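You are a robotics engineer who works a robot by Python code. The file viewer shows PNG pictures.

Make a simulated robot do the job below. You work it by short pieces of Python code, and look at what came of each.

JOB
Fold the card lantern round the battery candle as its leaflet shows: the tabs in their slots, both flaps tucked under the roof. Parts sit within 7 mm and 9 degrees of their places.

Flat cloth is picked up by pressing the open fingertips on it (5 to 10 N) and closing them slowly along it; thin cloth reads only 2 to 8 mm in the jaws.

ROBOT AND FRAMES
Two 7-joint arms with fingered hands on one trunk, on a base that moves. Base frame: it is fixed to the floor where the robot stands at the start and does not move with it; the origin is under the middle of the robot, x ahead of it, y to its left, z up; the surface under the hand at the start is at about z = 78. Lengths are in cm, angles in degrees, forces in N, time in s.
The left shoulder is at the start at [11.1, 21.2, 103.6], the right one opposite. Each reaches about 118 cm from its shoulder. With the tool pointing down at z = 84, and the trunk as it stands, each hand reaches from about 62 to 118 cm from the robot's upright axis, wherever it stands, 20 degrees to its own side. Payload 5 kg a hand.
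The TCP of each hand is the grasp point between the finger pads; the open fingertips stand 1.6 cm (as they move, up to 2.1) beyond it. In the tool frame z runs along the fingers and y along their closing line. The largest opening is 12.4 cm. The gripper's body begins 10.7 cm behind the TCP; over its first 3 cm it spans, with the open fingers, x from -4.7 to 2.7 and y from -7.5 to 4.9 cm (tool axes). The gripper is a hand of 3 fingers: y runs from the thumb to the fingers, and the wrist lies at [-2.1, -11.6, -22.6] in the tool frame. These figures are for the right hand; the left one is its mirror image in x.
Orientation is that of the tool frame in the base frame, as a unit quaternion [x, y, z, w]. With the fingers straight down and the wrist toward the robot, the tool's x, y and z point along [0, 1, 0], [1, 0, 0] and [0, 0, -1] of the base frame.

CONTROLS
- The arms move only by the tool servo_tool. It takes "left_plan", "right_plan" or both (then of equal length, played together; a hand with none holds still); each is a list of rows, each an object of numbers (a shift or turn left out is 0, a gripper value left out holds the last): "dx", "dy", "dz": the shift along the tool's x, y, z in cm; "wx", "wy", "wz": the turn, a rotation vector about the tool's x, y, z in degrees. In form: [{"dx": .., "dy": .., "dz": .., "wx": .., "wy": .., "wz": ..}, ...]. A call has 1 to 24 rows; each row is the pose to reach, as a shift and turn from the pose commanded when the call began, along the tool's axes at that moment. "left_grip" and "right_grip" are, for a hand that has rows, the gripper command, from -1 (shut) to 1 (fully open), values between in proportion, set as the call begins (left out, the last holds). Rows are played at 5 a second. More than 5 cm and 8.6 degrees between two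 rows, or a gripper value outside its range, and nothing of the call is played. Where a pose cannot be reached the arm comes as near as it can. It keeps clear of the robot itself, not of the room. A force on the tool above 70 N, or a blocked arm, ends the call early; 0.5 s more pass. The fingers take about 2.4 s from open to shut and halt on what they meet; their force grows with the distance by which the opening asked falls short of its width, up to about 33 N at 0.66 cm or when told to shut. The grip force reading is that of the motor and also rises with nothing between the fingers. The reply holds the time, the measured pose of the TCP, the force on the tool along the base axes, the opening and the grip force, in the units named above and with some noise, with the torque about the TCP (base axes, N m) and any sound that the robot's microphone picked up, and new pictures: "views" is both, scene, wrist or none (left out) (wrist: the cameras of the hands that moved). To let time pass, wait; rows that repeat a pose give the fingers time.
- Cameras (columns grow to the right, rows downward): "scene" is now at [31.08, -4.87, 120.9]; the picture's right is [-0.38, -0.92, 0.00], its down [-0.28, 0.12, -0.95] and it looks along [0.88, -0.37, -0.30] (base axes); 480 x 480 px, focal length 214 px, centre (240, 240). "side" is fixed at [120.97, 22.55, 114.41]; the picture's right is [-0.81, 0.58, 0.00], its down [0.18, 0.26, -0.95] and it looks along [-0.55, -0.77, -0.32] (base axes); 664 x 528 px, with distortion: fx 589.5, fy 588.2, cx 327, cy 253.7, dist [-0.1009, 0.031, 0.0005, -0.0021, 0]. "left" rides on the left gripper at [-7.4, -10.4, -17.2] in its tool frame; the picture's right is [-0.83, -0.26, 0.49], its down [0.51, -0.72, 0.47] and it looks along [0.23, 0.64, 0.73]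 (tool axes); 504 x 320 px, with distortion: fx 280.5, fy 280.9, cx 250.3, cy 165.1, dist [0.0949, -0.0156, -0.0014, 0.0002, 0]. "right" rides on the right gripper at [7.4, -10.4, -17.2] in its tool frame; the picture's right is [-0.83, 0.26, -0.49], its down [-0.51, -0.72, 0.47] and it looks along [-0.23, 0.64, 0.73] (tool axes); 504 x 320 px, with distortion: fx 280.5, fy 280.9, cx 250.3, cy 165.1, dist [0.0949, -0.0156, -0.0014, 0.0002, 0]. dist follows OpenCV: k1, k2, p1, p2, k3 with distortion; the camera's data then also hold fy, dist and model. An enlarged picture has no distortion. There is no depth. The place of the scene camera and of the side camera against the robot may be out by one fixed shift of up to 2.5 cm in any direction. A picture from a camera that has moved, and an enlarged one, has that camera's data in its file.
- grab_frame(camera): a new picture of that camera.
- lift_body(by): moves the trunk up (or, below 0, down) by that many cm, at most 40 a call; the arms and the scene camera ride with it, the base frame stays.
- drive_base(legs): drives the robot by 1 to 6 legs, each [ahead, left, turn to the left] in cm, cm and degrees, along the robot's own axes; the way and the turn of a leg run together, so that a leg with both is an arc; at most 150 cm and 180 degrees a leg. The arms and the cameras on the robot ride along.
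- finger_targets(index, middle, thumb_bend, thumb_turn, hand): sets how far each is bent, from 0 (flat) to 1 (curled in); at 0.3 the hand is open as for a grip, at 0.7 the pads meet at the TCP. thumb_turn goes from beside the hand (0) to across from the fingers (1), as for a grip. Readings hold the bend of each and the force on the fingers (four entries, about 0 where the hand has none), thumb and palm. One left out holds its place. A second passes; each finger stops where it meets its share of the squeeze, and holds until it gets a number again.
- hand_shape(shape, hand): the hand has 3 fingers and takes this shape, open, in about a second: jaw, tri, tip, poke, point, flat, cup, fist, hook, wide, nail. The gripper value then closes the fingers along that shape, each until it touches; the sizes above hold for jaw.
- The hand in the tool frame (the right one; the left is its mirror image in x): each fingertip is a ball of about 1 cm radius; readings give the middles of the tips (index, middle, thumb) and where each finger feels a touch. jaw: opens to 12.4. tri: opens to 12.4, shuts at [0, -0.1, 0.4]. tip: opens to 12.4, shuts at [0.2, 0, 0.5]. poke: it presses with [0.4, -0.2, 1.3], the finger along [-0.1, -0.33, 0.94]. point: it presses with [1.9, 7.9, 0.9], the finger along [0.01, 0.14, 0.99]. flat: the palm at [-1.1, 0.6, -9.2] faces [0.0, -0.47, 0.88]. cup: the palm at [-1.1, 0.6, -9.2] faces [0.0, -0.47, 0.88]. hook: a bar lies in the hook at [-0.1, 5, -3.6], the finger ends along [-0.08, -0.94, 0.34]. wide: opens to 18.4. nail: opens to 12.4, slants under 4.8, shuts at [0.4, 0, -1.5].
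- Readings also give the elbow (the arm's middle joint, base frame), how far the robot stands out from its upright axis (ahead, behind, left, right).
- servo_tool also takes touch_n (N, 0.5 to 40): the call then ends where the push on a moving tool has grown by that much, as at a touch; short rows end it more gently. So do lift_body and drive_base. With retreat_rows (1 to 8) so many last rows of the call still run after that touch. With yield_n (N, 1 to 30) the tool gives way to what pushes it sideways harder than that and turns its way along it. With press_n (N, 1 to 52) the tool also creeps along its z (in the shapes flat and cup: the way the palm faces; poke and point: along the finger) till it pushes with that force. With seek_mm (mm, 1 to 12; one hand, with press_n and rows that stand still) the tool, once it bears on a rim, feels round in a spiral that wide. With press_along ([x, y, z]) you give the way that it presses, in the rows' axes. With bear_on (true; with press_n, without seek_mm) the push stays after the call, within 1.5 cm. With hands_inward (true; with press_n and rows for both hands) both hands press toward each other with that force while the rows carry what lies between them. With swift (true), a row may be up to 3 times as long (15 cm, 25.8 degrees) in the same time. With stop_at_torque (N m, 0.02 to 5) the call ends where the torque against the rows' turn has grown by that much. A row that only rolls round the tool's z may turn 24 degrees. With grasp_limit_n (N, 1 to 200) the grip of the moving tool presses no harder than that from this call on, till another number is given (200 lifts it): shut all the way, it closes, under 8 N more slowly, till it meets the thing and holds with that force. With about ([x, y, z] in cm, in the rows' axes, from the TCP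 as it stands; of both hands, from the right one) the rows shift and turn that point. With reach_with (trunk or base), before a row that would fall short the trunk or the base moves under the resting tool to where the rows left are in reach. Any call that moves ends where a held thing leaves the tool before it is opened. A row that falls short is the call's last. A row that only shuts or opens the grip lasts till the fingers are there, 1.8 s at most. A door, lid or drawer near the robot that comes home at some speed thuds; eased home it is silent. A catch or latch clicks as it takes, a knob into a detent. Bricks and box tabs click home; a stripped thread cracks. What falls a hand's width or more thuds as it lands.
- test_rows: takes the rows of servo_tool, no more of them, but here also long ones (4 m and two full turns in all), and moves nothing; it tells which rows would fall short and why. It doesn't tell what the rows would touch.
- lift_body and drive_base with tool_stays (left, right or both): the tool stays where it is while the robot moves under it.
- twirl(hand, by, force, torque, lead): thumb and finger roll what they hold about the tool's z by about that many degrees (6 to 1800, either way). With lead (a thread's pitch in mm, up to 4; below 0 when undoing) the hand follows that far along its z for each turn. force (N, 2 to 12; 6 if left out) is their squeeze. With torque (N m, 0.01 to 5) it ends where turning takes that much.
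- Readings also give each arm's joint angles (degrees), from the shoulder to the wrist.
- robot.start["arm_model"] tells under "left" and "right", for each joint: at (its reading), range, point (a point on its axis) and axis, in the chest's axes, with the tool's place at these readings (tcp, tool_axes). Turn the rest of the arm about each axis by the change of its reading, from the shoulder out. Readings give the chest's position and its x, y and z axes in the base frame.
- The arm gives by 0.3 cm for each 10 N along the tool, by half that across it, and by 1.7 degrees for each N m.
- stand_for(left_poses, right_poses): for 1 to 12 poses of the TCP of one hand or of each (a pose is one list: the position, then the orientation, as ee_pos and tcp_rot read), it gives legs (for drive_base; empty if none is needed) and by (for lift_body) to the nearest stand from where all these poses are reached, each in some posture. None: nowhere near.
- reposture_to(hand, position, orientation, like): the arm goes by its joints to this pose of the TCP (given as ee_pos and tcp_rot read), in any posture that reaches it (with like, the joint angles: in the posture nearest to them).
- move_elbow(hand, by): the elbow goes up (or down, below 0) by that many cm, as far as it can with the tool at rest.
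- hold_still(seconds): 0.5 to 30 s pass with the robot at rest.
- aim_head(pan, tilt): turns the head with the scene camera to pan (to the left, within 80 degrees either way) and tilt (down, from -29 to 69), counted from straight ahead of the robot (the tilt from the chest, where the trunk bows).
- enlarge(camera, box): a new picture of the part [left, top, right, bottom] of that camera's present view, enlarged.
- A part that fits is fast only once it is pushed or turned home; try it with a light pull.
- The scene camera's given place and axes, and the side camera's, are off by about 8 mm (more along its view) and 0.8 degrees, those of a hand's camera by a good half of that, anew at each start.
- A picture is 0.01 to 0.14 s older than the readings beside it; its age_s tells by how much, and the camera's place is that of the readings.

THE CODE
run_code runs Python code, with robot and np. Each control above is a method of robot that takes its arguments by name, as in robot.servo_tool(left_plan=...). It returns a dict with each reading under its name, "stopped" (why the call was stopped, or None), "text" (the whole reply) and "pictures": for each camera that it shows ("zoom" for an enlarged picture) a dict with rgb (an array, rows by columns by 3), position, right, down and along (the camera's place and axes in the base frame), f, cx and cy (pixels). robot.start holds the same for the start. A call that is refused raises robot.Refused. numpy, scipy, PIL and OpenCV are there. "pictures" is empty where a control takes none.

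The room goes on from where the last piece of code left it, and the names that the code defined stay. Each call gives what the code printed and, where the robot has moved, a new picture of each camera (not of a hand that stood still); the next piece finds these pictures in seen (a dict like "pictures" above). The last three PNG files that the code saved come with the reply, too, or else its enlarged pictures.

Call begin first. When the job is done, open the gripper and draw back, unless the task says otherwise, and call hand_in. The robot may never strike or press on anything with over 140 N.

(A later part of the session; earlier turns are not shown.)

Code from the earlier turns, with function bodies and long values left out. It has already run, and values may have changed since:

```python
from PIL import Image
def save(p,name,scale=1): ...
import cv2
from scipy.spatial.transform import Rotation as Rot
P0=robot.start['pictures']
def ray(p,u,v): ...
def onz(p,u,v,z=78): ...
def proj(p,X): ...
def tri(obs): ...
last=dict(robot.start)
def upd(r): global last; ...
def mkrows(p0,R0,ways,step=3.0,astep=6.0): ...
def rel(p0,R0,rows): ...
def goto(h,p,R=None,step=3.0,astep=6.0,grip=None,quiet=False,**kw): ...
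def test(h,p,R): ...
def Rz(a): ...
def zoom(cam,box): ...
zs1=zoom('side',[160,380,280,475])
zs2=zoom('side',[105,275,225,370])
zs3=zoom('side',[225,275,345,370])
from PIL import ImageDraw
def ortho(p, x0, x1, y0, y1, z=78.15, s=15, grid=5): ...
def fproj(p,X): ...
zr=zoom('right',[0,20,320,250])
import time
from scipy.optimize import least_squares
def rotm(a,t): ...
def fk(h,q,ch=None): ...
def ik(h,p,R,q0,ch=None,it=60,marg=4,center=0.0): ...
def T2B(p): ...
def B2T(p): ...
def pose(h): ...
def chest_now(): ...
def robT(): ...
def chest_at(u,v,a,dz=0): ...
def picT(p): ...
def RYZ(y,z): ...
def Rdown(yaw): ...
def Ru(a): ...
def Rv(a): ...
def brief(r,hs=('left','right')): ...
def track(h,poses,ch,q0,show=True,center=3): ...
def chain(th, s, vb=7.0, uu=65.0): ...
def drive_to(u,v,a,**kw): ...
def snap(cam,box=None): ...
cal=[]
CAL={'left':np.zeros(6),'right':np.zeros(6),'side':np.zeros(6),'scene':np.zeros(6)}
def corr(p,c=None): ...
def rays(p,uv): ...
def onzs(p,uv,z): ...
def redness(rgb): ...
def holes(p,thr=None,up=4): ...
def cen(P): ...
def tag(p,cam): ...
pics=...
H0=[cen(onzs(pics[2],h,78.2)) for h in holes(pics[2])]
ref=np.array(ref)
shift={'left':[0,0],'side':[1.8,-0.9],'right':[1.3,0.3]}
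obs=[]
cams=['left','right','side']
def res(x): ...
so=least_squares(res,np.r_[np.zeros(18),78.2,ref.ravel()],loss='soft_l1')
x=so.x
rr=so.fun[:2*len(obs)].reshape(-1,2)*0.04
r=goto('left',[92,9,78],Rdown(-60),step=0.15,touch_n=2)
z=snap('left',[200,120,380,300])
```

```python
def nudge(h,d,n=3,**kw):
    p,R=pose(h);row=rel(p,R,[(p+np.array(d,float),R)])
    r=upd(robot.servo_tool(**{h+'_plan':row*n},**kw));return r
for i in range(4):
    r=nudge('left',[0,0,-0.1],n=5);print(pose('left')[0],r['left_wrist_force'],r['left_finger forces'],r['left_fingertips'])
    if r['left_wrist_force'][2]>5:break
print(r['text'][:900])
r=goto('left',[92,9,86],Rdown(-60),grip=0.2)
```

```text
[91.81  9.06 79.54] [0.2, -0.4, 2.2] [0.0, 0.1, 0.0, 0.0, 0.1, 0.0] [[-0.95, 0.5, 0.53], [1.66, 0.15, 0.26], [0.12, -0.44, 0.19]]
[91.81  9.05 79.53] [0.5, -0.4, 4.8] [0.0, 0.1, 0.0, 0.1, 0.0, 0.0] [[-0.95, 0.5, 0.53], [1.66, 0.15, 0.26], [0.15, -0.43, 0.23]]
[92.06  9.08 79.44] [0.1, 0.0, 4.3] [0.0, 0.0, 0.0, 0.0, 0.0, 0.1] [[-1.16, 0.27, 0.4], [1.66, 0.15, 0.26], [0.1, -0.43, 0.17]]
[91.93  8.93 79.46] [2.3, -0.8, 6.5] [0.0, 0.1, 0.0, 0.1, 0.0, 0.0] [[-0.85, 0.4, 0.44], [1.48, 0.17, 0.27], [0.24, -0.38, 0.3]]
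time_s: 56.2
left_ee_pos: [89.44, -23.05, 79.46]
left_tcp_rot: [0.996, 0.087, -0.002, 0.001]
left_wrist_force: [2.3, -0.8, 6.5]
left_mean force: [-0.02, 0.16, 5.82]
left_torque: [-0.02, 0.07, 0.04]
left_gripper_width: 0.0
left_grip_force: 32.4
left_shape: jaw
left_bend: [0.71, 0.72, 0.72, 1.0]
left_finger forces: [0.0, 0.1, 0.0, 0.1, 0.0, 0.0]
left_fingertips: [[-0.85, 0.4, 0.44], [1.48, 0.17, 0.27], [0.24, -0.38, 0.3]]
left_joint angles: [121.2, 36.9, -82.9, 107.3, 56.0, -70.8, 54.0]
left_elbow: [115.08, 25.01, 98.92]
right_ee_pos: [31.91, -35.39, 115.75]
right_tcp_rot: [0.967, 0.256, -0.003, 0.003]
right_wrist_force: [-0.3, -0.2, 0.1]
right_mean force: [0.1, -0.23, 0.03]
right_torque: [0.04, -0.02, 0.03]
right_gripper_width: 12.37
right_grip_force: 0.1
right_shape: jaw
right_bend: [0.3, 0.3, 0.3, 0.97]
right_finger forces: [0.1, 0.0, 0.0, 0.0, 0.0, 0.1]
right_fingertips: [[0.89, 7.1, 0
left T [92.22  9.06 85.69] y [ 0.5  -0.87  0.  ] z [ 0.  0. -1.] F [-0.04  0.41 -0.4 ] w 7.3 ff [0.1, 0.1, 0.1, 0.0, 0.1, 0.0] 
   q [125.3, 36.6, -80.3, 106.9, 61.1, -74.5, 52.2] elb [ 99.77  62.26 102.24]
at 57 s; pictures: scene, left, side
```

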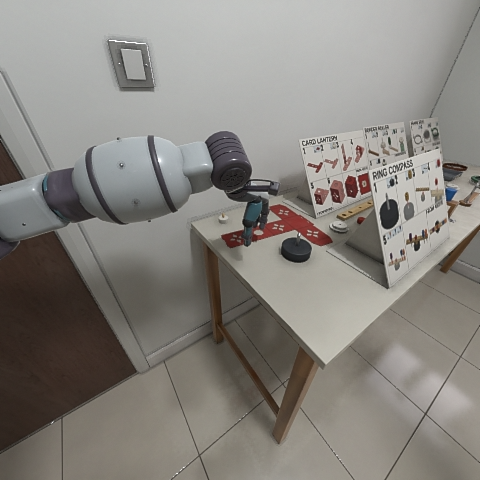

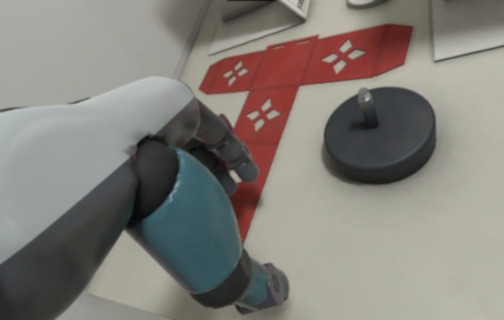

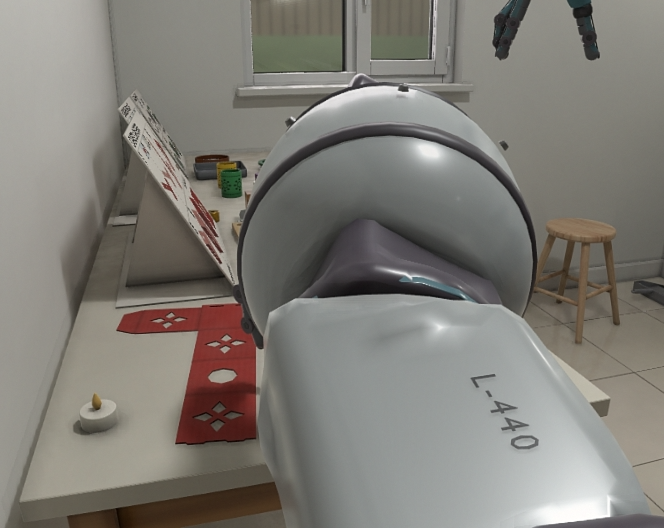

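```python
CAL['left']=x[:6].copy();CAL['right']=x[6:12].copy();CAL['side']=x[12:18].copy()
SZ={'left':(504,320),'right':(504,320),'side':(664,528),'scene':(480,480)}
def mosaic(cam,box,k=4):
    # one undistorted picture of box at k times the resolution
    W,H=SZ[cam];tw,th=W/k,H/k;l,t,r_,b=box;tiles=[]
    for y in np.linspace(t,max(t,b-th),max(1,int(np.ceil((b-t-th*.15)/(th*.85))))):
        for x_ in np.linspace(l,max(l,r_-tw),max(1,int(np.ceil((r_-l-tw*.15)/(tw*.85))))):
            tiles.append(snap(cam,[x_,y,min(W,x_+tw),min(H,y+th)]))
    f=tiles[0]['f'];xs=[];ys=[]
    for p in tiles:
        xs+=[-p['cx']/p['f'],(W-1-p['cx'])/p['f']];ys+=[-p['cy']/p['f'],(H-1-p['cy'])/p['f']]
    cx,cy=-min(xs)*f,-min(ys)*f;w,h=int((max(xs)-min(xs))*f),int((max(ys)-min(ys))*f)
    out=np.zeros((h,w,3),np.uint8)
    for p in tiles:
        s=f/p['f'];M=np.array([[s,0,cx-s*p['cx']],[0,s,cy-s*p['cy']]])
        im=cv2.warpAffine(p['rgb'],M,(w,h),flags=cv2.INTER_CUBIC,borderMode=cv2.BORDER_REPLICATE);m=cv2.warpAffine(np.ones((H,W),np.uint8),M,(w,h),flags=cv2.INTER_NEAREST)>0
        out[m]=im[m]
    q=dict(tiles[0]);q.update(rgb=out,f=f,cx=cx,cy=cy)
    for k_ in('position','right','down','along'): q[k_]=np.mean([p[k_] for p in tiles],0)
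    return q
r=goto('left',[101,8,97],Rdown(-68),grip=1);upd(robot.hold_still(seconds=1))
t0=time.time();m1=mosaic('left',[215,30,500,320],3);print(time.time()-t0,m1['rgb'].shape)
ortho(corr(m1),78,122,-26,18,z=78.2,s=24,grid=2).save('a.png')
```

```text
left T [100.68   8.06  97.18] y [ 0.38 -0.92 -0.01] z [-0.01  0.   -1.  ] F [-0.17 -0.7   0.1 ] w 11.89 ff [0.0, 0.1, 0.0, 0.0, 0.0, 0.0] 
   q [132.4, 35.9, -75.6, 91.4, 76.1, -74.1, 28.8] elb [ 99.73  61.59 107.02]
6.888794660568237 (864, 841, 3)
at 60 s; pictures: scene, left, side, a.png
```

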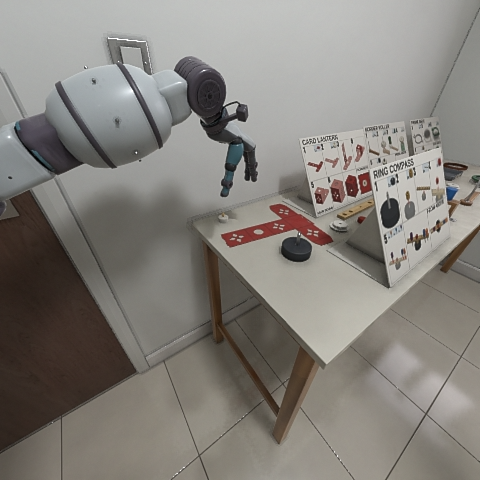

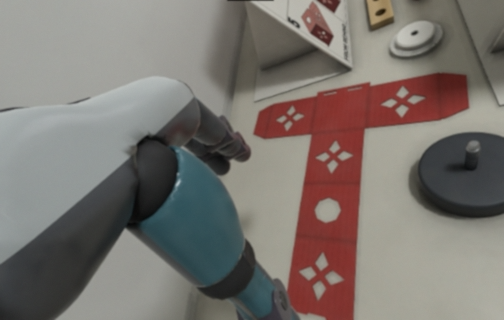

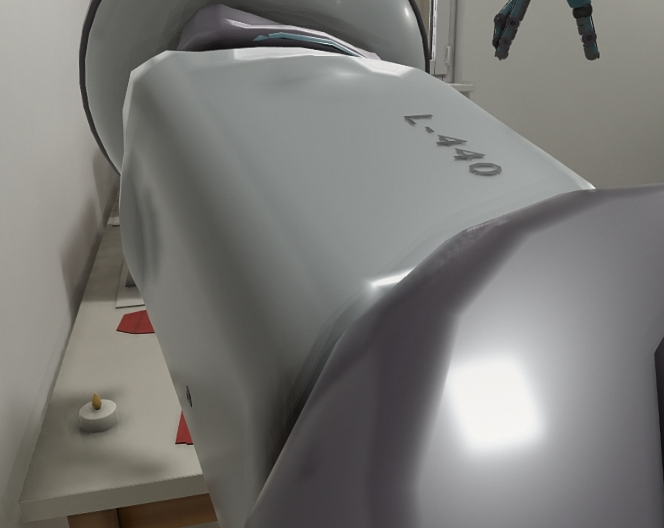

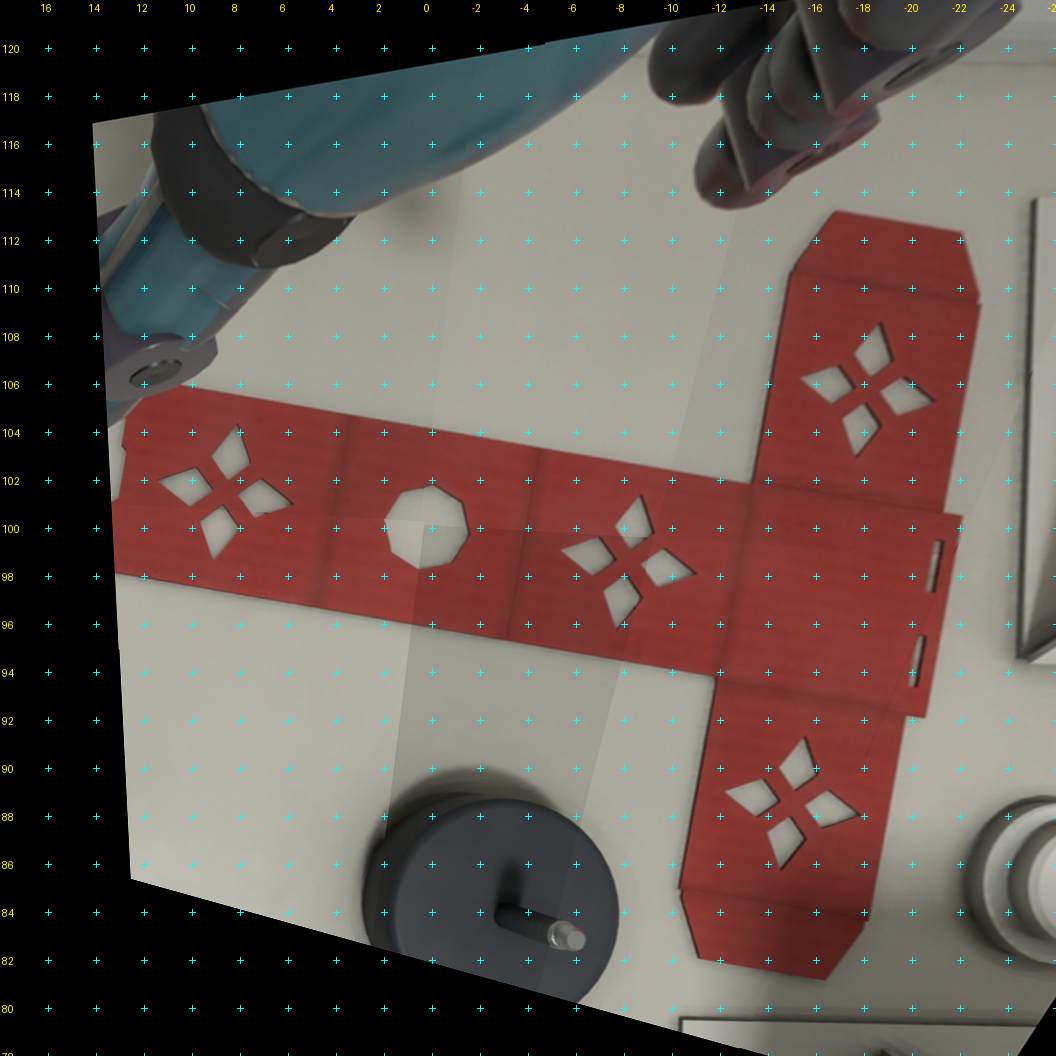

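```python
mc=corr(m1)
Hs=[cen(onzs(mc,h,78.2)) for h in holes(mc,up=1)]
K=np.array([c for c,a in Hs if 1.2<a<3]);print(len(K))
from scipy.cluster.hierarchy import fclusterdata
lab=fclusterdata(K,3.0,criterion='distance');S=np.array([K[lab==l].mean(0) for l in set(lab)]);print(S,[(c,a) for c,a in Hs if a>3 or a<1.2])
S=S[np.argsort(S[:,1])];wings=S[:2];O=wings.mean(0);ad=S[3]-O;ang=np.degrees(np.arctan2(ad[1],ad[0]));print(O,ang,np.linalg.norm(wings[0]-wings[1]))
def W2C(P,O=O,ang=ang):
    P=np.atleast_2d(P)[:,:2]-O;c,s=np.cos(np.radians(ang)),np.sin(np.radians(ang));return np.stack([P@[c,s],P@[-s,c]],1)
print(W2C(S),W2C(np.array([c for c,a in Hs if a>3 or a<1.2])))
rd=redness(mc['rgb']);cs,hi=cv2.findContours((rd>28).astype(np.uint8),cv2.RETR_CCOMP,cv2.CHAIN_APPROX_NONE)
for c in cs:
    if len(c)>40:
        Q=W2C(onzs(mc,c[:,0],78.2)).astype(np.float32);print(np.round(cv2.approxPolyDP(Q,0.09,True)[:,0].astype(float),2).tolist())
sd=corr(tag(P0['side'],'side'))
print('flame',tri([(sd,96.5,393),(corr(cal[1]),253,134)]))
zc=snap('side',[65,380,135,440]);save(zc,'a.png');zs_c=zc
```

```text
16
[[101.49   8.6 ]
 [105.76 -18.17]
 [ 88.52 -15.03]
 [ 98.58  -8.2 ]] [(array([100.03,   0.2 ]), np.float64(9.482203361459568)), (array([ 98.41, -20.95]), np.float64(0.9159634636936289)), (array([ 94.46, -20.23]), np.float64(0.8627086414740006)), (array([100.18, -37.53]), np.float64(0.07655533542038029))]
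[ 97.14 -16.6 ] 80.1994771238601 17.514222212007528
[[-0.08 -8.76]
 [ 0.08  8.76]
 [ 8.53  0.01]
 [25.58 -0.  ]] [[ 17.04   0.01]
 [ -4.07  -2.  ]
 [ -4.03   2.02]
 [-20.1   -6.56]]
[[-3.62, 13.61], [-3.87, 12.74], [-3.93, 4.6], [-4.06, 4.35], [-4.7, 4.32], [-4.82, 4.11], [-4.91, -4.17], [-4.17, -4.25], [-4.01, -4.54], [-4.11, -4.98], [-4.15, -12.88], [-3.96, -13.13], [-4.02, -13.44], [-2.86, -15.86], [0.7, -15.95], [2.54, -15.85], [3.9, -13.0], [3.95, -4.44], [4.13, -4.07], [27.95, -4.11], [29.58, -3.35], [30.21, -2.38], [30.2, -1.3], [29.95, -1.0], [29.94, 0.88], [30.18, 1.23], [29.54, 4.09], [4.24, 4.09], [4.04, 4.36], [4.15, 12.87], [2.83, 15.75], [-2.46, 15.78]]
[[26.15, 0.05], [26.99, 0.81], [28.38, -0.01], [26.93, -0.8]]
[[25.56, 0.56], [24.79, 1.44], [25.57, 2.84], [26.39, 1.4]]
[[25.55, -2.8], [24.8, -1.36], [25.57, -0.55], [26.39, -1.4]]
[[22.81, 0.02], [24.24, 0.79], [25.01, -0.01], [24.22, -0.81]]
[[15.29, 0.16], [15.85, 1.32], [17.08, 1.79], [18.36, 1.21], [18.86, 0.0], [18.28, -1.28], [17.0, -1.78], [15.73, -1.17], [15.3, -0.17]]
[[9.12, -0.06], [9.49, 0.47], [9.95, 0.81], [11.34, 0.03], [9.87, -0.78]]
[[8.48, -2.76], [7.74, -1.48], [7.82, -1.21], [8.51, -0.57], [9.32, -1.4]]
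[[8.53, 0.58], [7.74, 1.38], [7.89, 1.88], [8.58, 2.78], [9.32, 1.47]]
[[5.78, -0.04], [5.92, 0.18], [7.17, 0.79], [7.92, 0.07], [7.91, -0.08], [7.09, -0.78]]
[[0.5, -8.8], [1.2, -8.03], [1.42, -7.99], [2.65, -8.72], [2.56, -8.94], [1.33, -9.56]]
[[-0.15, -11.47], [-0.84, -10.25], [-0.62, -9.8], [-0.1, -9.37], [0.67, -10.08], [0.31, -10.96]]
[[-0.12, -8.13], [-0.86, -7.37], [-0.31, -6.28], [0.02, -6.04], [0.73, -7.35]]
[[0.63, 8.77], [1.44, 9.53], [2.88, 8.78], [1.39, 8.0]]
[[-2.85, -8.74], [-2.23, -8.31], [-1.41, -7.97], [-0.66, -8.75], [-1.54, -9.51]]
[[0.03, 6.04], [-0.72, 7.3], [-0.52, 7.66], [0.08, 8.16], [0.86, 7.42], [0.26, 6.24]]
[[0.03, 9.36], [-0.73, 10.12], [-0.09, 11.34], [0.12, 11.5], [0.9, 10.11]]
[[-3.99, -0.9], [-3.88, -1.06], [-3.87, -2.61], [-3.95, -2.97], [-4.2, -3.06], [-4.25, -1.1]]
[[-2.69, 8.75], [-1.35, 9.53], [-0.47, 8.76], [-1.12, 8.1], [-1.45, 8.01]]
[[-3.96, 3.08], [-3.84, 2.99], [-3.89, 1.04], [-4.12, 0.96], [-4.23, 1.12], [-4.21, 2.91]]
[[-22.04, -7.38], [-21.24, -7.84], [-21.02, -7.81], [-16.8, -4.23], [-16.19, -3.83], [-15.9, -3.8], [-18.02, -3.12], [-18.69, -3.38], [-18.95, -3.35], [-20.46, -3.98], [-21.03, -5.06], [-20.79, -4.96], [-20.75, -5.1], [-21.16, -5.35]]
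flame (array([113.7 ,   6.28,  81.64]), [0.08338138439197924, 0.08338138439198124])
at 60 s; pictures: a.png
```

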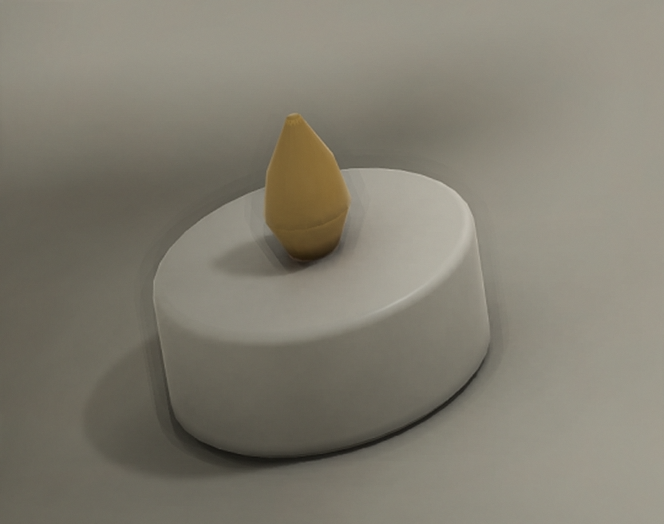

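```python
def gw(w): return float(np.clip(w/12.4*2-1,-1,1))
def setgrip(h,g,n=8,**kw):
    r=upd(robot.servo_tool(**{h+'_plan':[{'dx':0}]*n,h+'_grip':g},**kw));return r
Rc=Rdown(-65)
cand=np.array([113.7,6.28,0])
tc=cand-Rc.apply([0.3,0.1,0])
setgrip('left',gw(6.5))
goto('left',tc+[0,0,92],Rc)
r=goto('left',tc+[0,0,84.5],Rc,step=1.5);upd(robot.hold_still(seconds=0.7));print(last['left_fingertips'],last['left_gripper_width'],pose('left')[0])
def overlay(p,pts,name=None,scale=1,lines=(),rad=4):
    pc=corr(p);im=Image.fromarray(p['rgb']).resize((int(p['rgb'].shape[1]*scale),int(p['rgb'].shape[0]*scale)),Image.LANCZOS);d=ImageDraw.Draw(im)
    if len(pts):
        for u,v in (fproj(pc,pts)+.5)*scale: d.ellipse([u-rad,v-rad,u+rad,v+rad],outline='lime')
    for L in lines: d.line([tuple(q) for q in (fproj(pc,L)+.5)*scale],fill='cyan')
    if name: im.save(name)
    return im
def tips(h):
    p,R=pose(h);return p+R.apply(np.array(last[h+'_fingertips']))
def circ(c,r_): t=np.linspace(0,2*np.pi,40);return np.array(c)+r_*np.stack([np.cos(t),np.sin(t),0*t],1)
z=snap('left',[190,130,390,320]);overlay(z,list(tips('left'))+[cand+[0,0,81.64]],'a.png',2,[circ(cand+[0,0,79.7],1.9)])
z=snap('side',[30,320,200,460]);overlay(z,list(tips('left'))+[cand+[0,0,81.64]],'b.png',1,[circ(cand+[0,0,79.7],1.9)])
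```

```text
left T [113.6    6.11  92.  ] y [ 0.41 -0.91  0.  ] z [ 0. -0. -1.] F [0.27 0.42 0.2 ] w 6.43 ff [0.0, 0.0, 0.1, 0.0, 0.0, 0.0] 
   q [128.8, 32.8, -76.1, 72.8, 76.6, -67.4, 14.9] elb [ 99.65  59.02 104.63]
left T [113.17   6.27  84.28] y [ 0.42 -0.91 -0.01] z [-0.    0.01 -1.  ] F [0.38 0.14 0.4 ] w 6.43 ff [0.0, 0.0, 0.1, 0.0, 0.0, 0.0] 
   q [123.4, 33.7, -77.2, 74.7, 73.1, -63.2, 17.0] elb [ 99.36  60.16 100.95]
[[-0.76, 4.25, 0.52], [1.52, 4.15, 0.48], [0.01, -4.38, 0.42]] 6.43 [113.18   6.27  84.31]
at 67 s; pictures: scene, left, side, a.png, b.png
```

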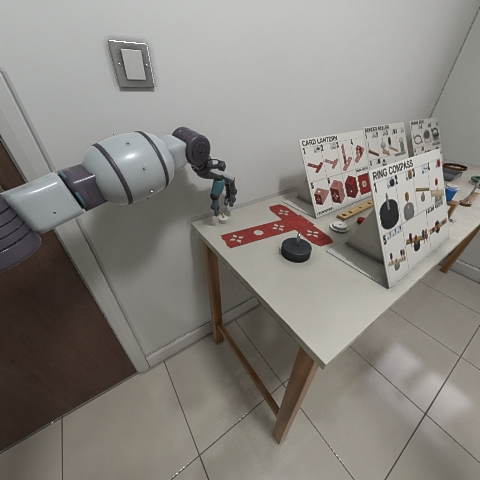

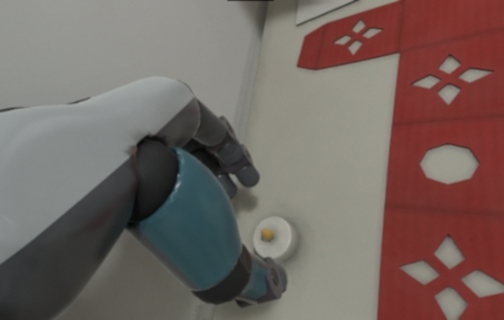

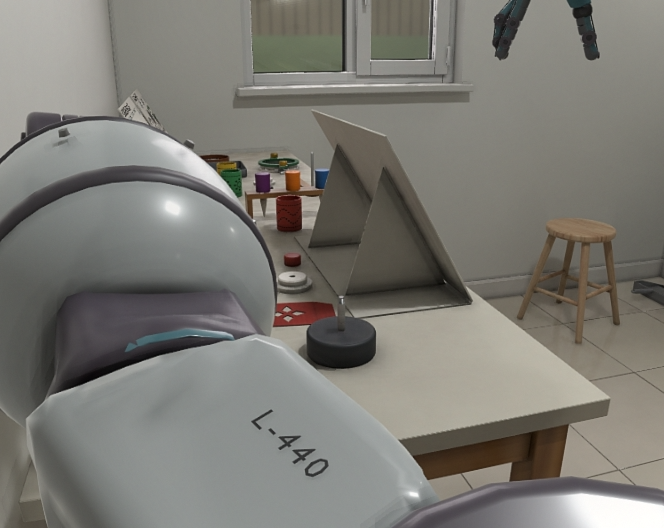

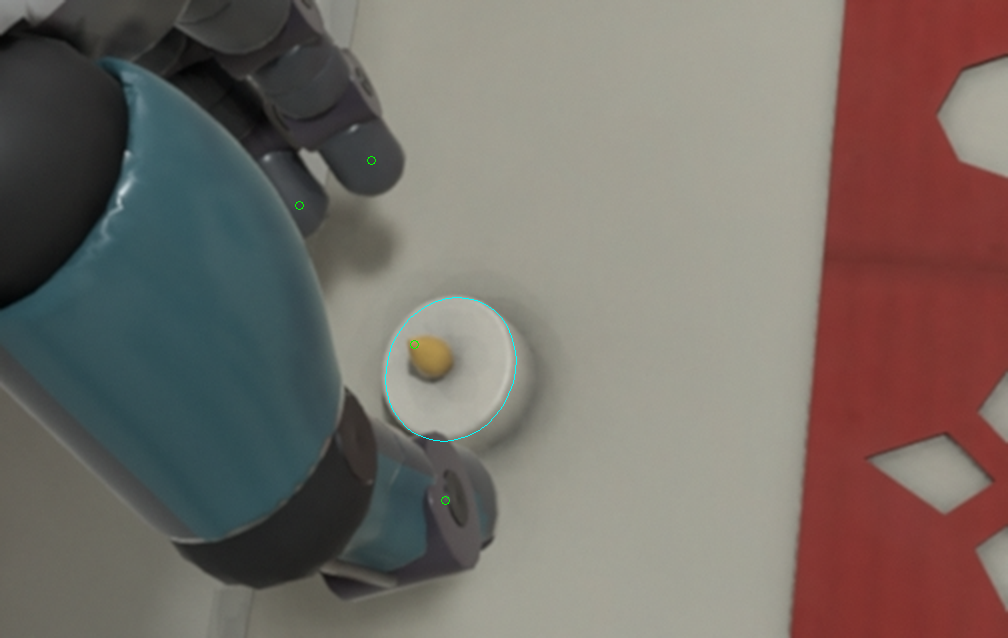

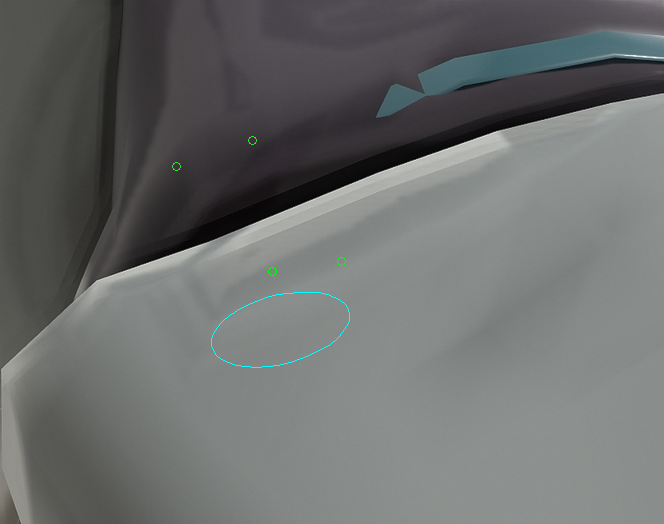

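```python
CMD={h:pose(h) for h in('left','right')}
def sync(h=None):
    for k in ([h] if h else ['left','right']): CMD[k]=pose(k)
def blend(h,k=0.35):
    p,R=CMD[h];pm,Rm=pose(h)
    CMD[h]=(p+k*(pm-p),R*Rot.from_rotvec(k*(R.inv()*Rm).as_rotvec()))
def play(rows,grip={},free=True,hold=0,**kw):
    # rows: {hand:[(p,R),...]} absolute poses in the table frame
    rows={h:list(v)+[v[-1]]*hold for h,v in rows.items()}
    n=max(len(v) for v in rows.values());rows={h:v+[v[-1]]*(n-len(v)) for h,v in rows.items()}
    for i in range(0,n,24):
        a={}
        for h,v in rows.items():
            a[h+'_plan']=rel(*CMD[h],v[i:i+24])
            if h in grip:a[h+'_grip']=grip[h]
        r=upd(robot.servo_tool(**a,**kw))
        for h,v in rows.items():
            CMD[h]=(np.array(v[i:i+24][-1][0],float),v[i:i+24][-1][1])
            err=np.linalg.norm(CMD[h][0]-pose(h)[0]);ea=np.degrees((CMD[h][1].inv()*pose(h)[1]).magnitude())
            if r['stopped'] or 'press_n' in kw or 'yield_n' in kw: sync(h)
            elif err>0.8 or ea>3.5: print('!! off target',h,round(err,2),round(ea,1),r['text'].split('\n')[-2:]);sync(h);r['stopped']=r['stopped'] or 'off'
            elif free: blend(h)
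        if r['stopped']:break
    return r
def goto(h,p,R=None,step=2.5,astep=5.0,grip=None,quiet=False,via=(),**kw):
    if R is None:R=CMD[h][1]
    r=play({h:mkrows(*CMD[h],list(via)+[(np.array(p,float),R)],step,astep)},grip={} if grip is None else {h:grip},**kw)
    if not quiet: brief(r,(h,))
    return r
def by(h,d,**kw): return goto(h,CMD[h][0]+np.array(d,float),**kw)
def wait(s=0.6):
    r=upd(robot.hold_still(seconds=s));return r
def F(h): return B2T(last.get(h+'_mean force',last[h+'_wrist_force']))
goto('left',tc+[0,0,81],Rc,step=1)
goto('left',tc+[0,0,79.8],Rc,step=0.3,touch_n=3)
r=setgrip('left',-1,n=12,grasp_limit_n=7);brief(r,['left']);print(last['left_fingertips'],last['left_grip_force'])
```

```text
left T [113.59   6.11  81.15] y [ 0.42 -0.91  0.  ] z [ 0.01 -0.   -1.  ] F [-0.44  0.05 -0.3 ] w 6.43 ff [0.0, 0.0, 0.0, 0.0, 0.0, 0.0] 
   q [121.5, 33.8, -78.2, 74.8, 71.6, -60.3, 17.4] elb [99.35 60.19 99.68]
left T [113.48   6.22  80.01] y [ 0.42 -0.91  0.01] z [-0.   -0.01 -1.  ] F [-0.19  1.1  -0.2 ] w 6.43 ff [0.0, 0.1, 0.0, 0.1, 0.0, 0.1] 
   q [120.5, 34.1, -78.0, 75.0, 71.2, -59.3, 17.5] elb [99.3  60.49 98.78]
left T [113.47   6.21  80.  ] y [ 0.42 -0.91  0.01] z [-0.   -0.01 -1.  ] F [-0.22  0.03 -0.6 ] w 2.79 ff [4.5, 2.4, 0.0, 0.1, 7.3, 0.0] 
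   q [120.5, 34.1, -78.0, 75.0, 71.2, -59.3, 17.5] elb [99.3  60.49 98.78]
[[-0.93, 2.24, 0.5], [1.57, 2.32, 0.51], [-0.05, -2.68, 0.34]] 7.5
at 73 s; pictures: scene, left, side
```

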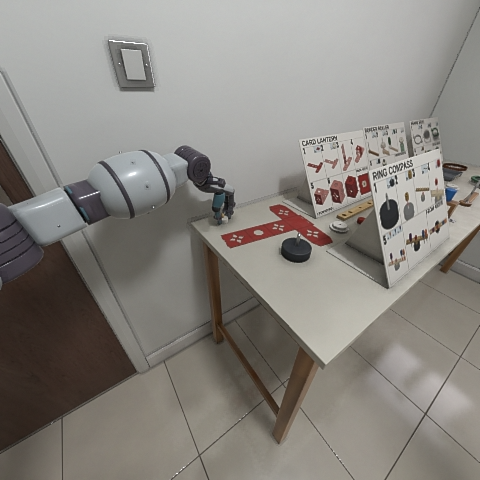

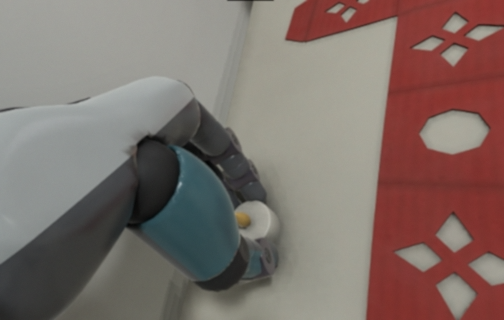

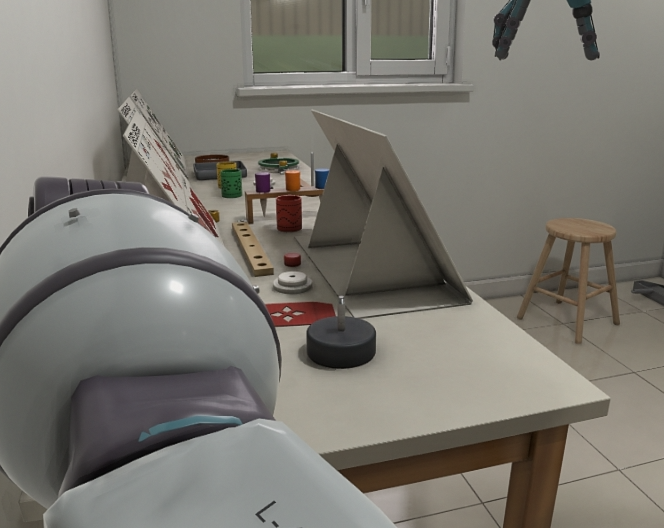

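```python
setgrip('left',gw(4.2),n=5)
by('left',[0,0,-0.3],step=0.1,hold=2)
r=setgrip('left',-1,n=10,grasp_limit_n=6);brief(r,['left']);print(last['left_fingertips'])
zgrip=pose('left')[0][2]
by('left',[0,0,3],step=0.6)
z=snap('left',[190,150,350,300]);save(z,'a.png',1.5)
```

```text
left T [113.52   6.14  79.58] y [ 0.42 -0.91  0.01] z [-0.   -0.01 -1.  ] F [ 0.14 -0.38  1.7 ] w 4.09 ff [0.4, 0.1, 0.1, 0.0, 1.6, 0.0] 
   q [120.3, 34.1, -78.0, 75.0, 71.1, -59.2, 17.5] elb [99.29 60.41 98.61]
left T [113.5    6.14  79.6 ] y [ 0.42 -0.91  0.01] z [-0.   -0.01 -1.  ] F [-1.39  0.03  1.9 ] w 2.78 ff [5.3, 2.4, 0.0, 0.0, 8.0, 0.0] 
   q [120.3, 34.1, -78.0, 75.0, 71.1, -59.3, 17.4] elb [99.29 60.41 98.61]
[[-0.94, 2.25, 0.5], [1.45, 2.29, 0.58], [0.0, -2.82, 0.48]]
left T [113.45   6.21  82.5 ] y [ 0.42 -0.91  0.01] z [-0.   -0.01 -1.  ] F [0.33 0.55 0.2 ] w 2.61 ff [3.3, 1.8, 0.0, 0.1, 4.7, 0.0] 
   q [121.7, 34.0, -76.9, 75.1, 71.8, -61.4, 17.2] elb [99.26 60.33 99.6 ]
at 80 s; pictures: scene, left, side, a.png
```

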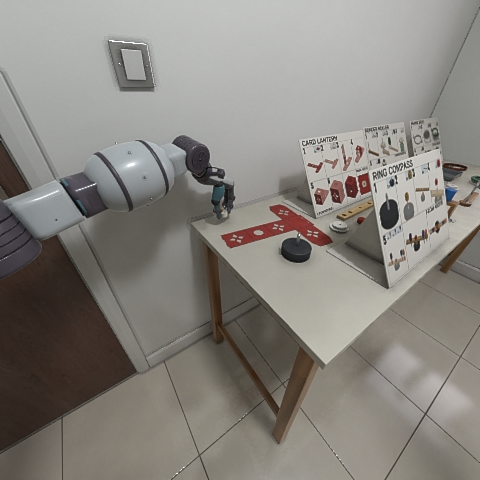

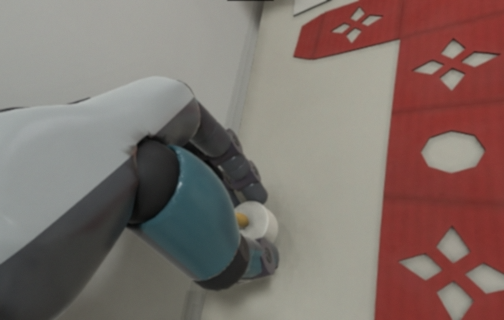

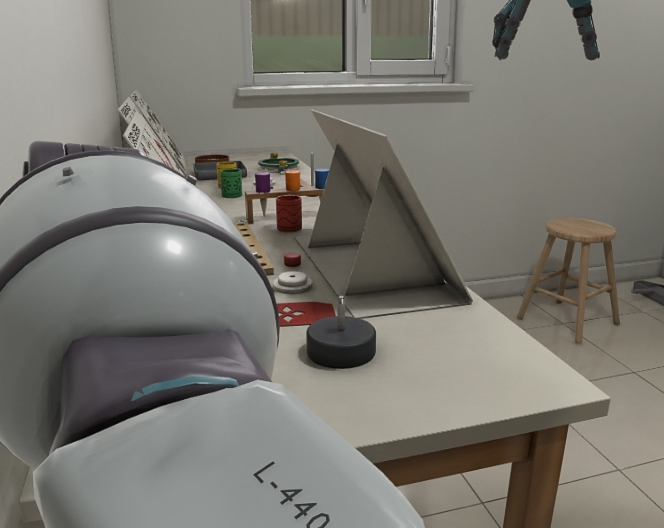

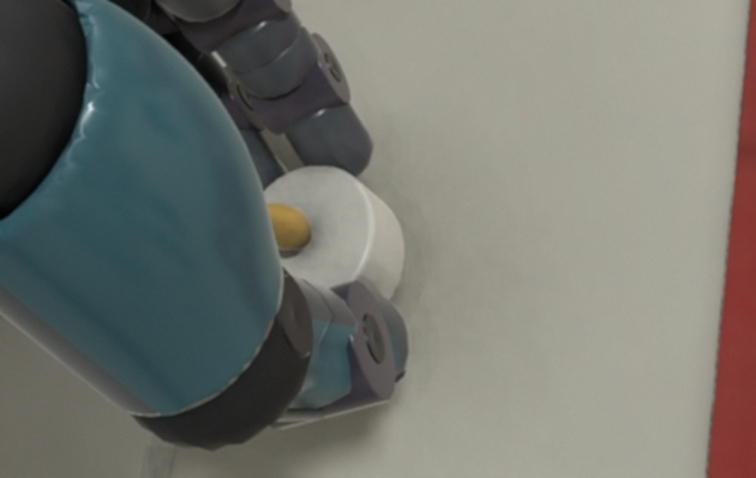

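```python
tp=np.array([O[0],O[1],0])-Rc.apply([0.25,-0.15,0])
goto('left',[103,-3,84],Rc,step=1.5)
goto('left',tp+[0,0,83],Rc,step=1.2)
goto('left',tp+[0,0,80.5],Rc,step=0.5,hold=3)
def C2W(P,O,ang,z=78.2):
    P=np.atleast_2d(np.array(P,float));c,s=np.cos(np.radians(ang)),np.sin(np.radians(ang))
    return np.stack([O[0]+c*P[:,0]-s*P[:,1],O[1]+s*P[:,0]+c*P[:,1],z+(P[:,2] if P.shape[1]>2 else 0*P[:,0])],1)
half=[(-4.87,0),(-4.87,4.25),(-4.03,4.3),(-4.03,12.9),(-3.9,13.2),(-2.7,15.85),(2.7,15.85),(3.9,13.2),(4.03,12.9),(4.03,4.3),(4.1,4.1),(29.95,4.1),(29.95,0)]
OUT=half+[(a,-b) for a,b in half[::-1]]
z=snap('left',[160,120,400,300]);pp,RR=pose('left')
overlay(z,[],'a.png',2,[C2W(OUT,O,ang),circ([O[0],O[1],pp[2]+0.1],1.9)])
```

```text
left T [102.95  -3.    84.02] y [ 0.43 -0.91  0.  ] z [ 0.01  0.   -1.  ] F [-0.53 -0.3   0.5 ] w 2.61 ff [3.1, 1.8, 0.0, 0.0, 4.7, 0.0] 
   q [124.5, 24.1, -79.8, 75.9, 66.7, -64.4, 29.2] elb [ 97.07  52.14 101.16]
left T [ 96.88 -16.88  82.97] y [ 0.42 -0.91  0.  ] z [ 0. -0. -1.] F [-0.37 -0.45 -0.3 ] w 2.61 ff [3.2, 1.8, 0.0, 0.1, 4.7, 0.0] 
   q [124.7, 4.9, -80.0, 54.1, 65.2, -62.0, 26.9] elb [ 89.07  38.29 101.64]
left T [ 97.02 -16.72  80.43] y [ 0.43 -0.91 -0.  ] z [-0.  0. -1.] F [ 1.05 -0.26  0.4 ] w 2.61 ff [3.2, 1.8, 0.1, 0.1, 4.7, 0.0] 
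   q [123.1, 4.6, -80.0, 53.4, 64.5, -61.0, 26.7] elb [ 89.25  38.31 100.23]
at 87 s; pictures: scene, left, side, a.png
```

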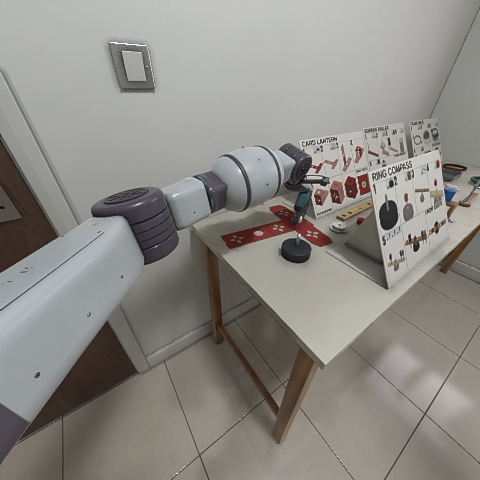

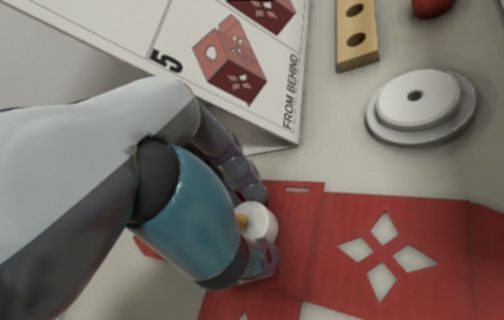

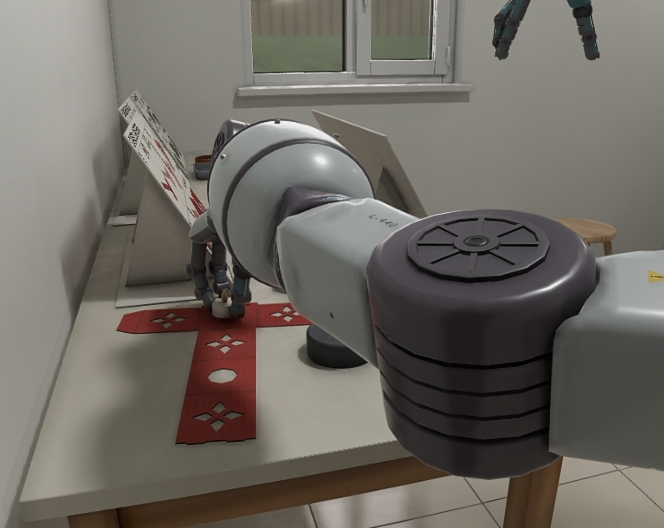

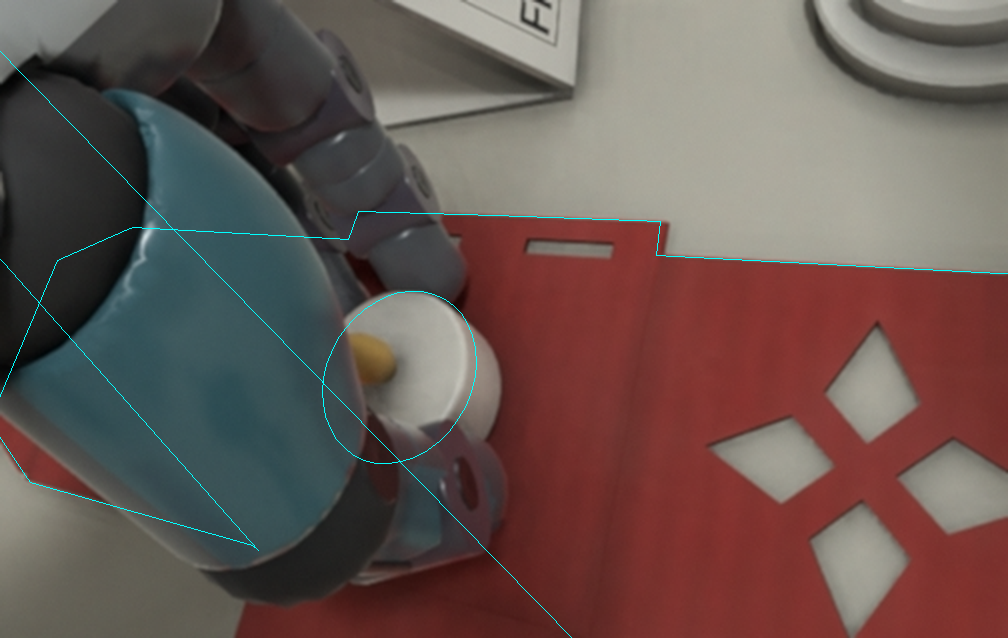

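```python
by('left',[-0.3,0.05,0],hold=2)
by('left',[0,0,-0.9],step=0.08,touch_n=1.5)
print(pose('left')[0],F('left'))
setgrip('left',gw(5),n=7)
by('left',[0,0,5],step=1)
goto('left',[102,-3,90],Rdown(-75));wait()
def candle_center(p,guess,ztop=79.9):
    pc=corr(p);s=60;im=np.array(ortho(pc,guess[0]-3.5,guess[0]+3.5,guess[1]-3.5,guess[1]+3.5,z=ztop,s=s,grid=1));return im
z=snap('left',[260,70,420,190])
a=ortho(corr(z),O[0]-6,O[0]+6,O[1]-6,O[1]+6,z=78.2,s=45,grid=1);b=ortho(corr(z),O[0]-6,O[0]+6,O[1]-6,O[1]+6,z=79.9,s=45,grid=1)
save(np.hstack([np.array(a),np.array(b)]),'a.png')
```

```text
left T [ 96.72 -16.8   80.45] y [ 0.43 -0.91 -0.  ] z [-0.  0. -1.] F [-0.66 -0.24 -0.5 ] w 2.61 ff [3.2, 1.8, 0.1, 0.0, 4.7, 0.0] 
   q [123.1, 4.8, -80.1, 54.2, 64.2, -61.2, 27.3] elb [ 89.39  38.4  100.05]
left T [ 96.75 -16.87  80.02] y [ 0.43 -0.91 -0.  ] z [-0.  0. -1.] F [-0.73 -0.05  1.1 ] w 2.65 ff [4.5, 2.2, 0.0, 0.0, 5.6, 0.0] 
   q [123.9, 5.1, -81.5, 54.5, 65.3, -60.5, 27.8] elb [ 89.43  38.38 100.3 ]
STOPPED stopped in row 10 (left hand): the force on the tool changed by as much as was asked; the commanded pose now lies on the row's line, as far along as the tool got
[ 96.75 -16.87  80.02] [0.31 0.14 0.1 ]
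left T [ 96.75 -16.8   84.96] y [ 0.42 -0.91 -0.  ] z [-0.  0. -1.] F [0.06 0.13 0.3 ] w 4.91 ff [0.0, 0.0, 0.0, 0.0, 0.0, 0.0] 
   q [126.4, 4.8, -79.2, 54.2, 66.3, -63.9, 26.6] elb [ 89.23  38.25 102.45]
left T [101.95  -3.02  89.93] y [ 0.26 -0.97 -0.  ] z [-0.  0. -1.] F [ 0.36 -0.4  -0.1 ] w 4.91 ff [0.1, 0.0, 0.1, 0.0, 0.1, 0.0] 
   q [127.0, 23.8, -75.8, 74.1, 75.3, -66.7, 15.5] elb [ 97.33  52.01 103.27]
at 97 s; pictures: scene, left, side, a.png
```

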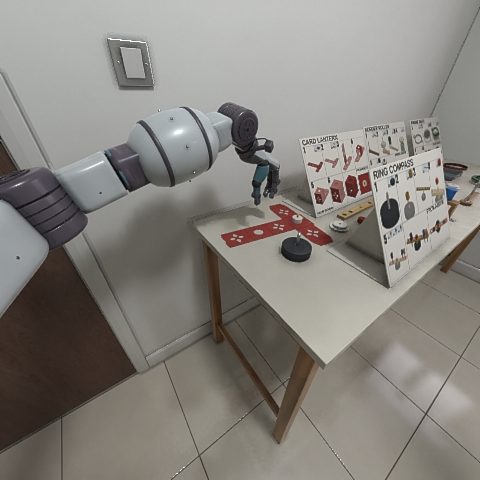

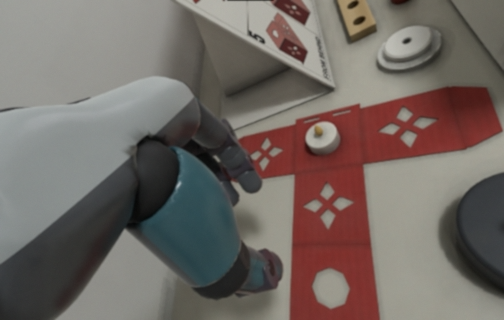

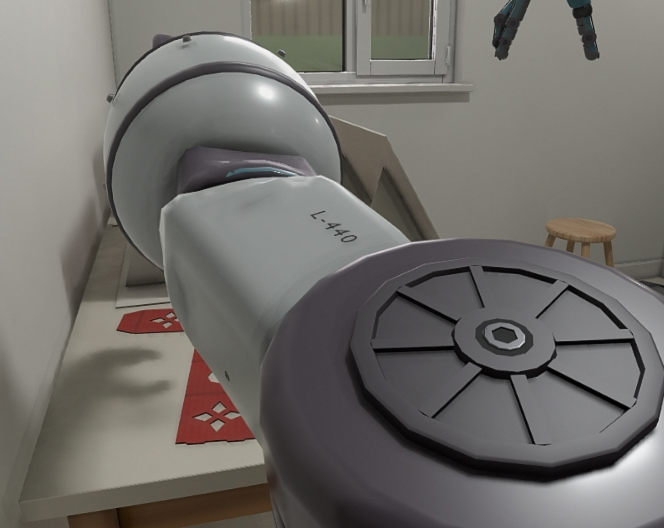

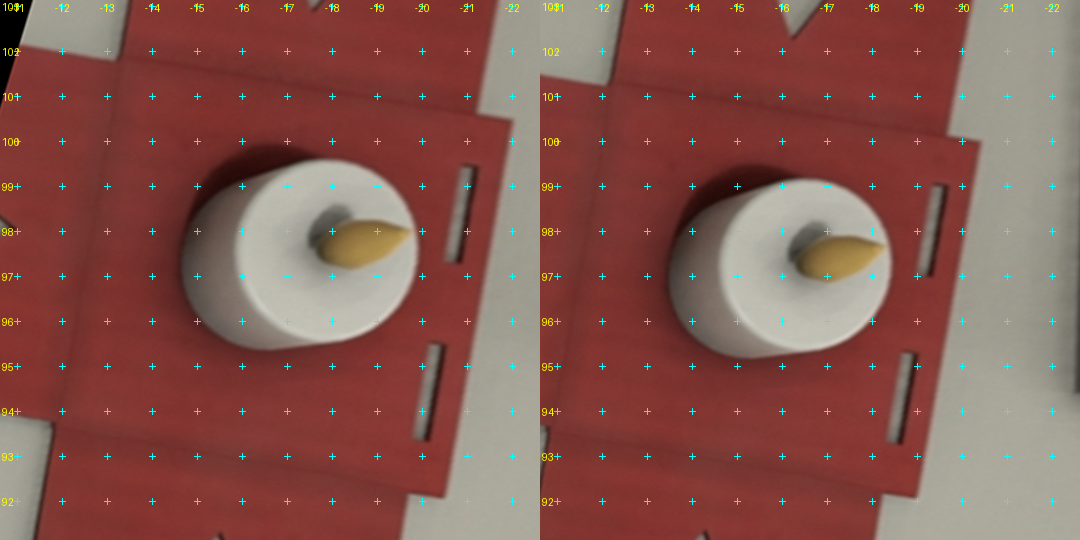

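```python
goto('left',[100,8,92],Rdown(-70));wait()
pl=snap('left');ps=snap('scene')
save(snap('scene',[90,20,190,120]),'b.png');zsw=snap('scene',[90,20,190,120])
ortho(corr(m1),74,126,-28,22,z=78.0,s=10,grid=2).save('tmp.png')
a=ortho(corr(cal[0]),56,126,-28,24,z=78.0,s=10,grid=2);b=ortho(corr(cal[4]),56,126,-28,24,z=78.0,s=10,grid=2);c=ortho(corr(tag(P0['side'],'side')),56,126,-28,24,z=78.0,s=10,grid=2)
save(np.hstack([np.array(a),np.array(b),np.array(c)]),'a.png')
save(P0['scene']['rgb'][140:190,170:220],'c.png',8)
```

```text
left T [100.03   7.91  91.88] y [ 0.34 -0.94  0.  ] z [-0. -0. -1.] F [-1.14  0.22 -0.3 ] w 4.91 ff [0.0, 0.1, 0.0, 0.1, 0.0, 0.0] 
   q [126.5, 36.8, -74.4, 94.2, 72.7, -71.2, 27.8] elb [ 99.78  62.33 103.33]
at 99 s; pictures: scene, left, side, tmp.png, a.png, c.png
```

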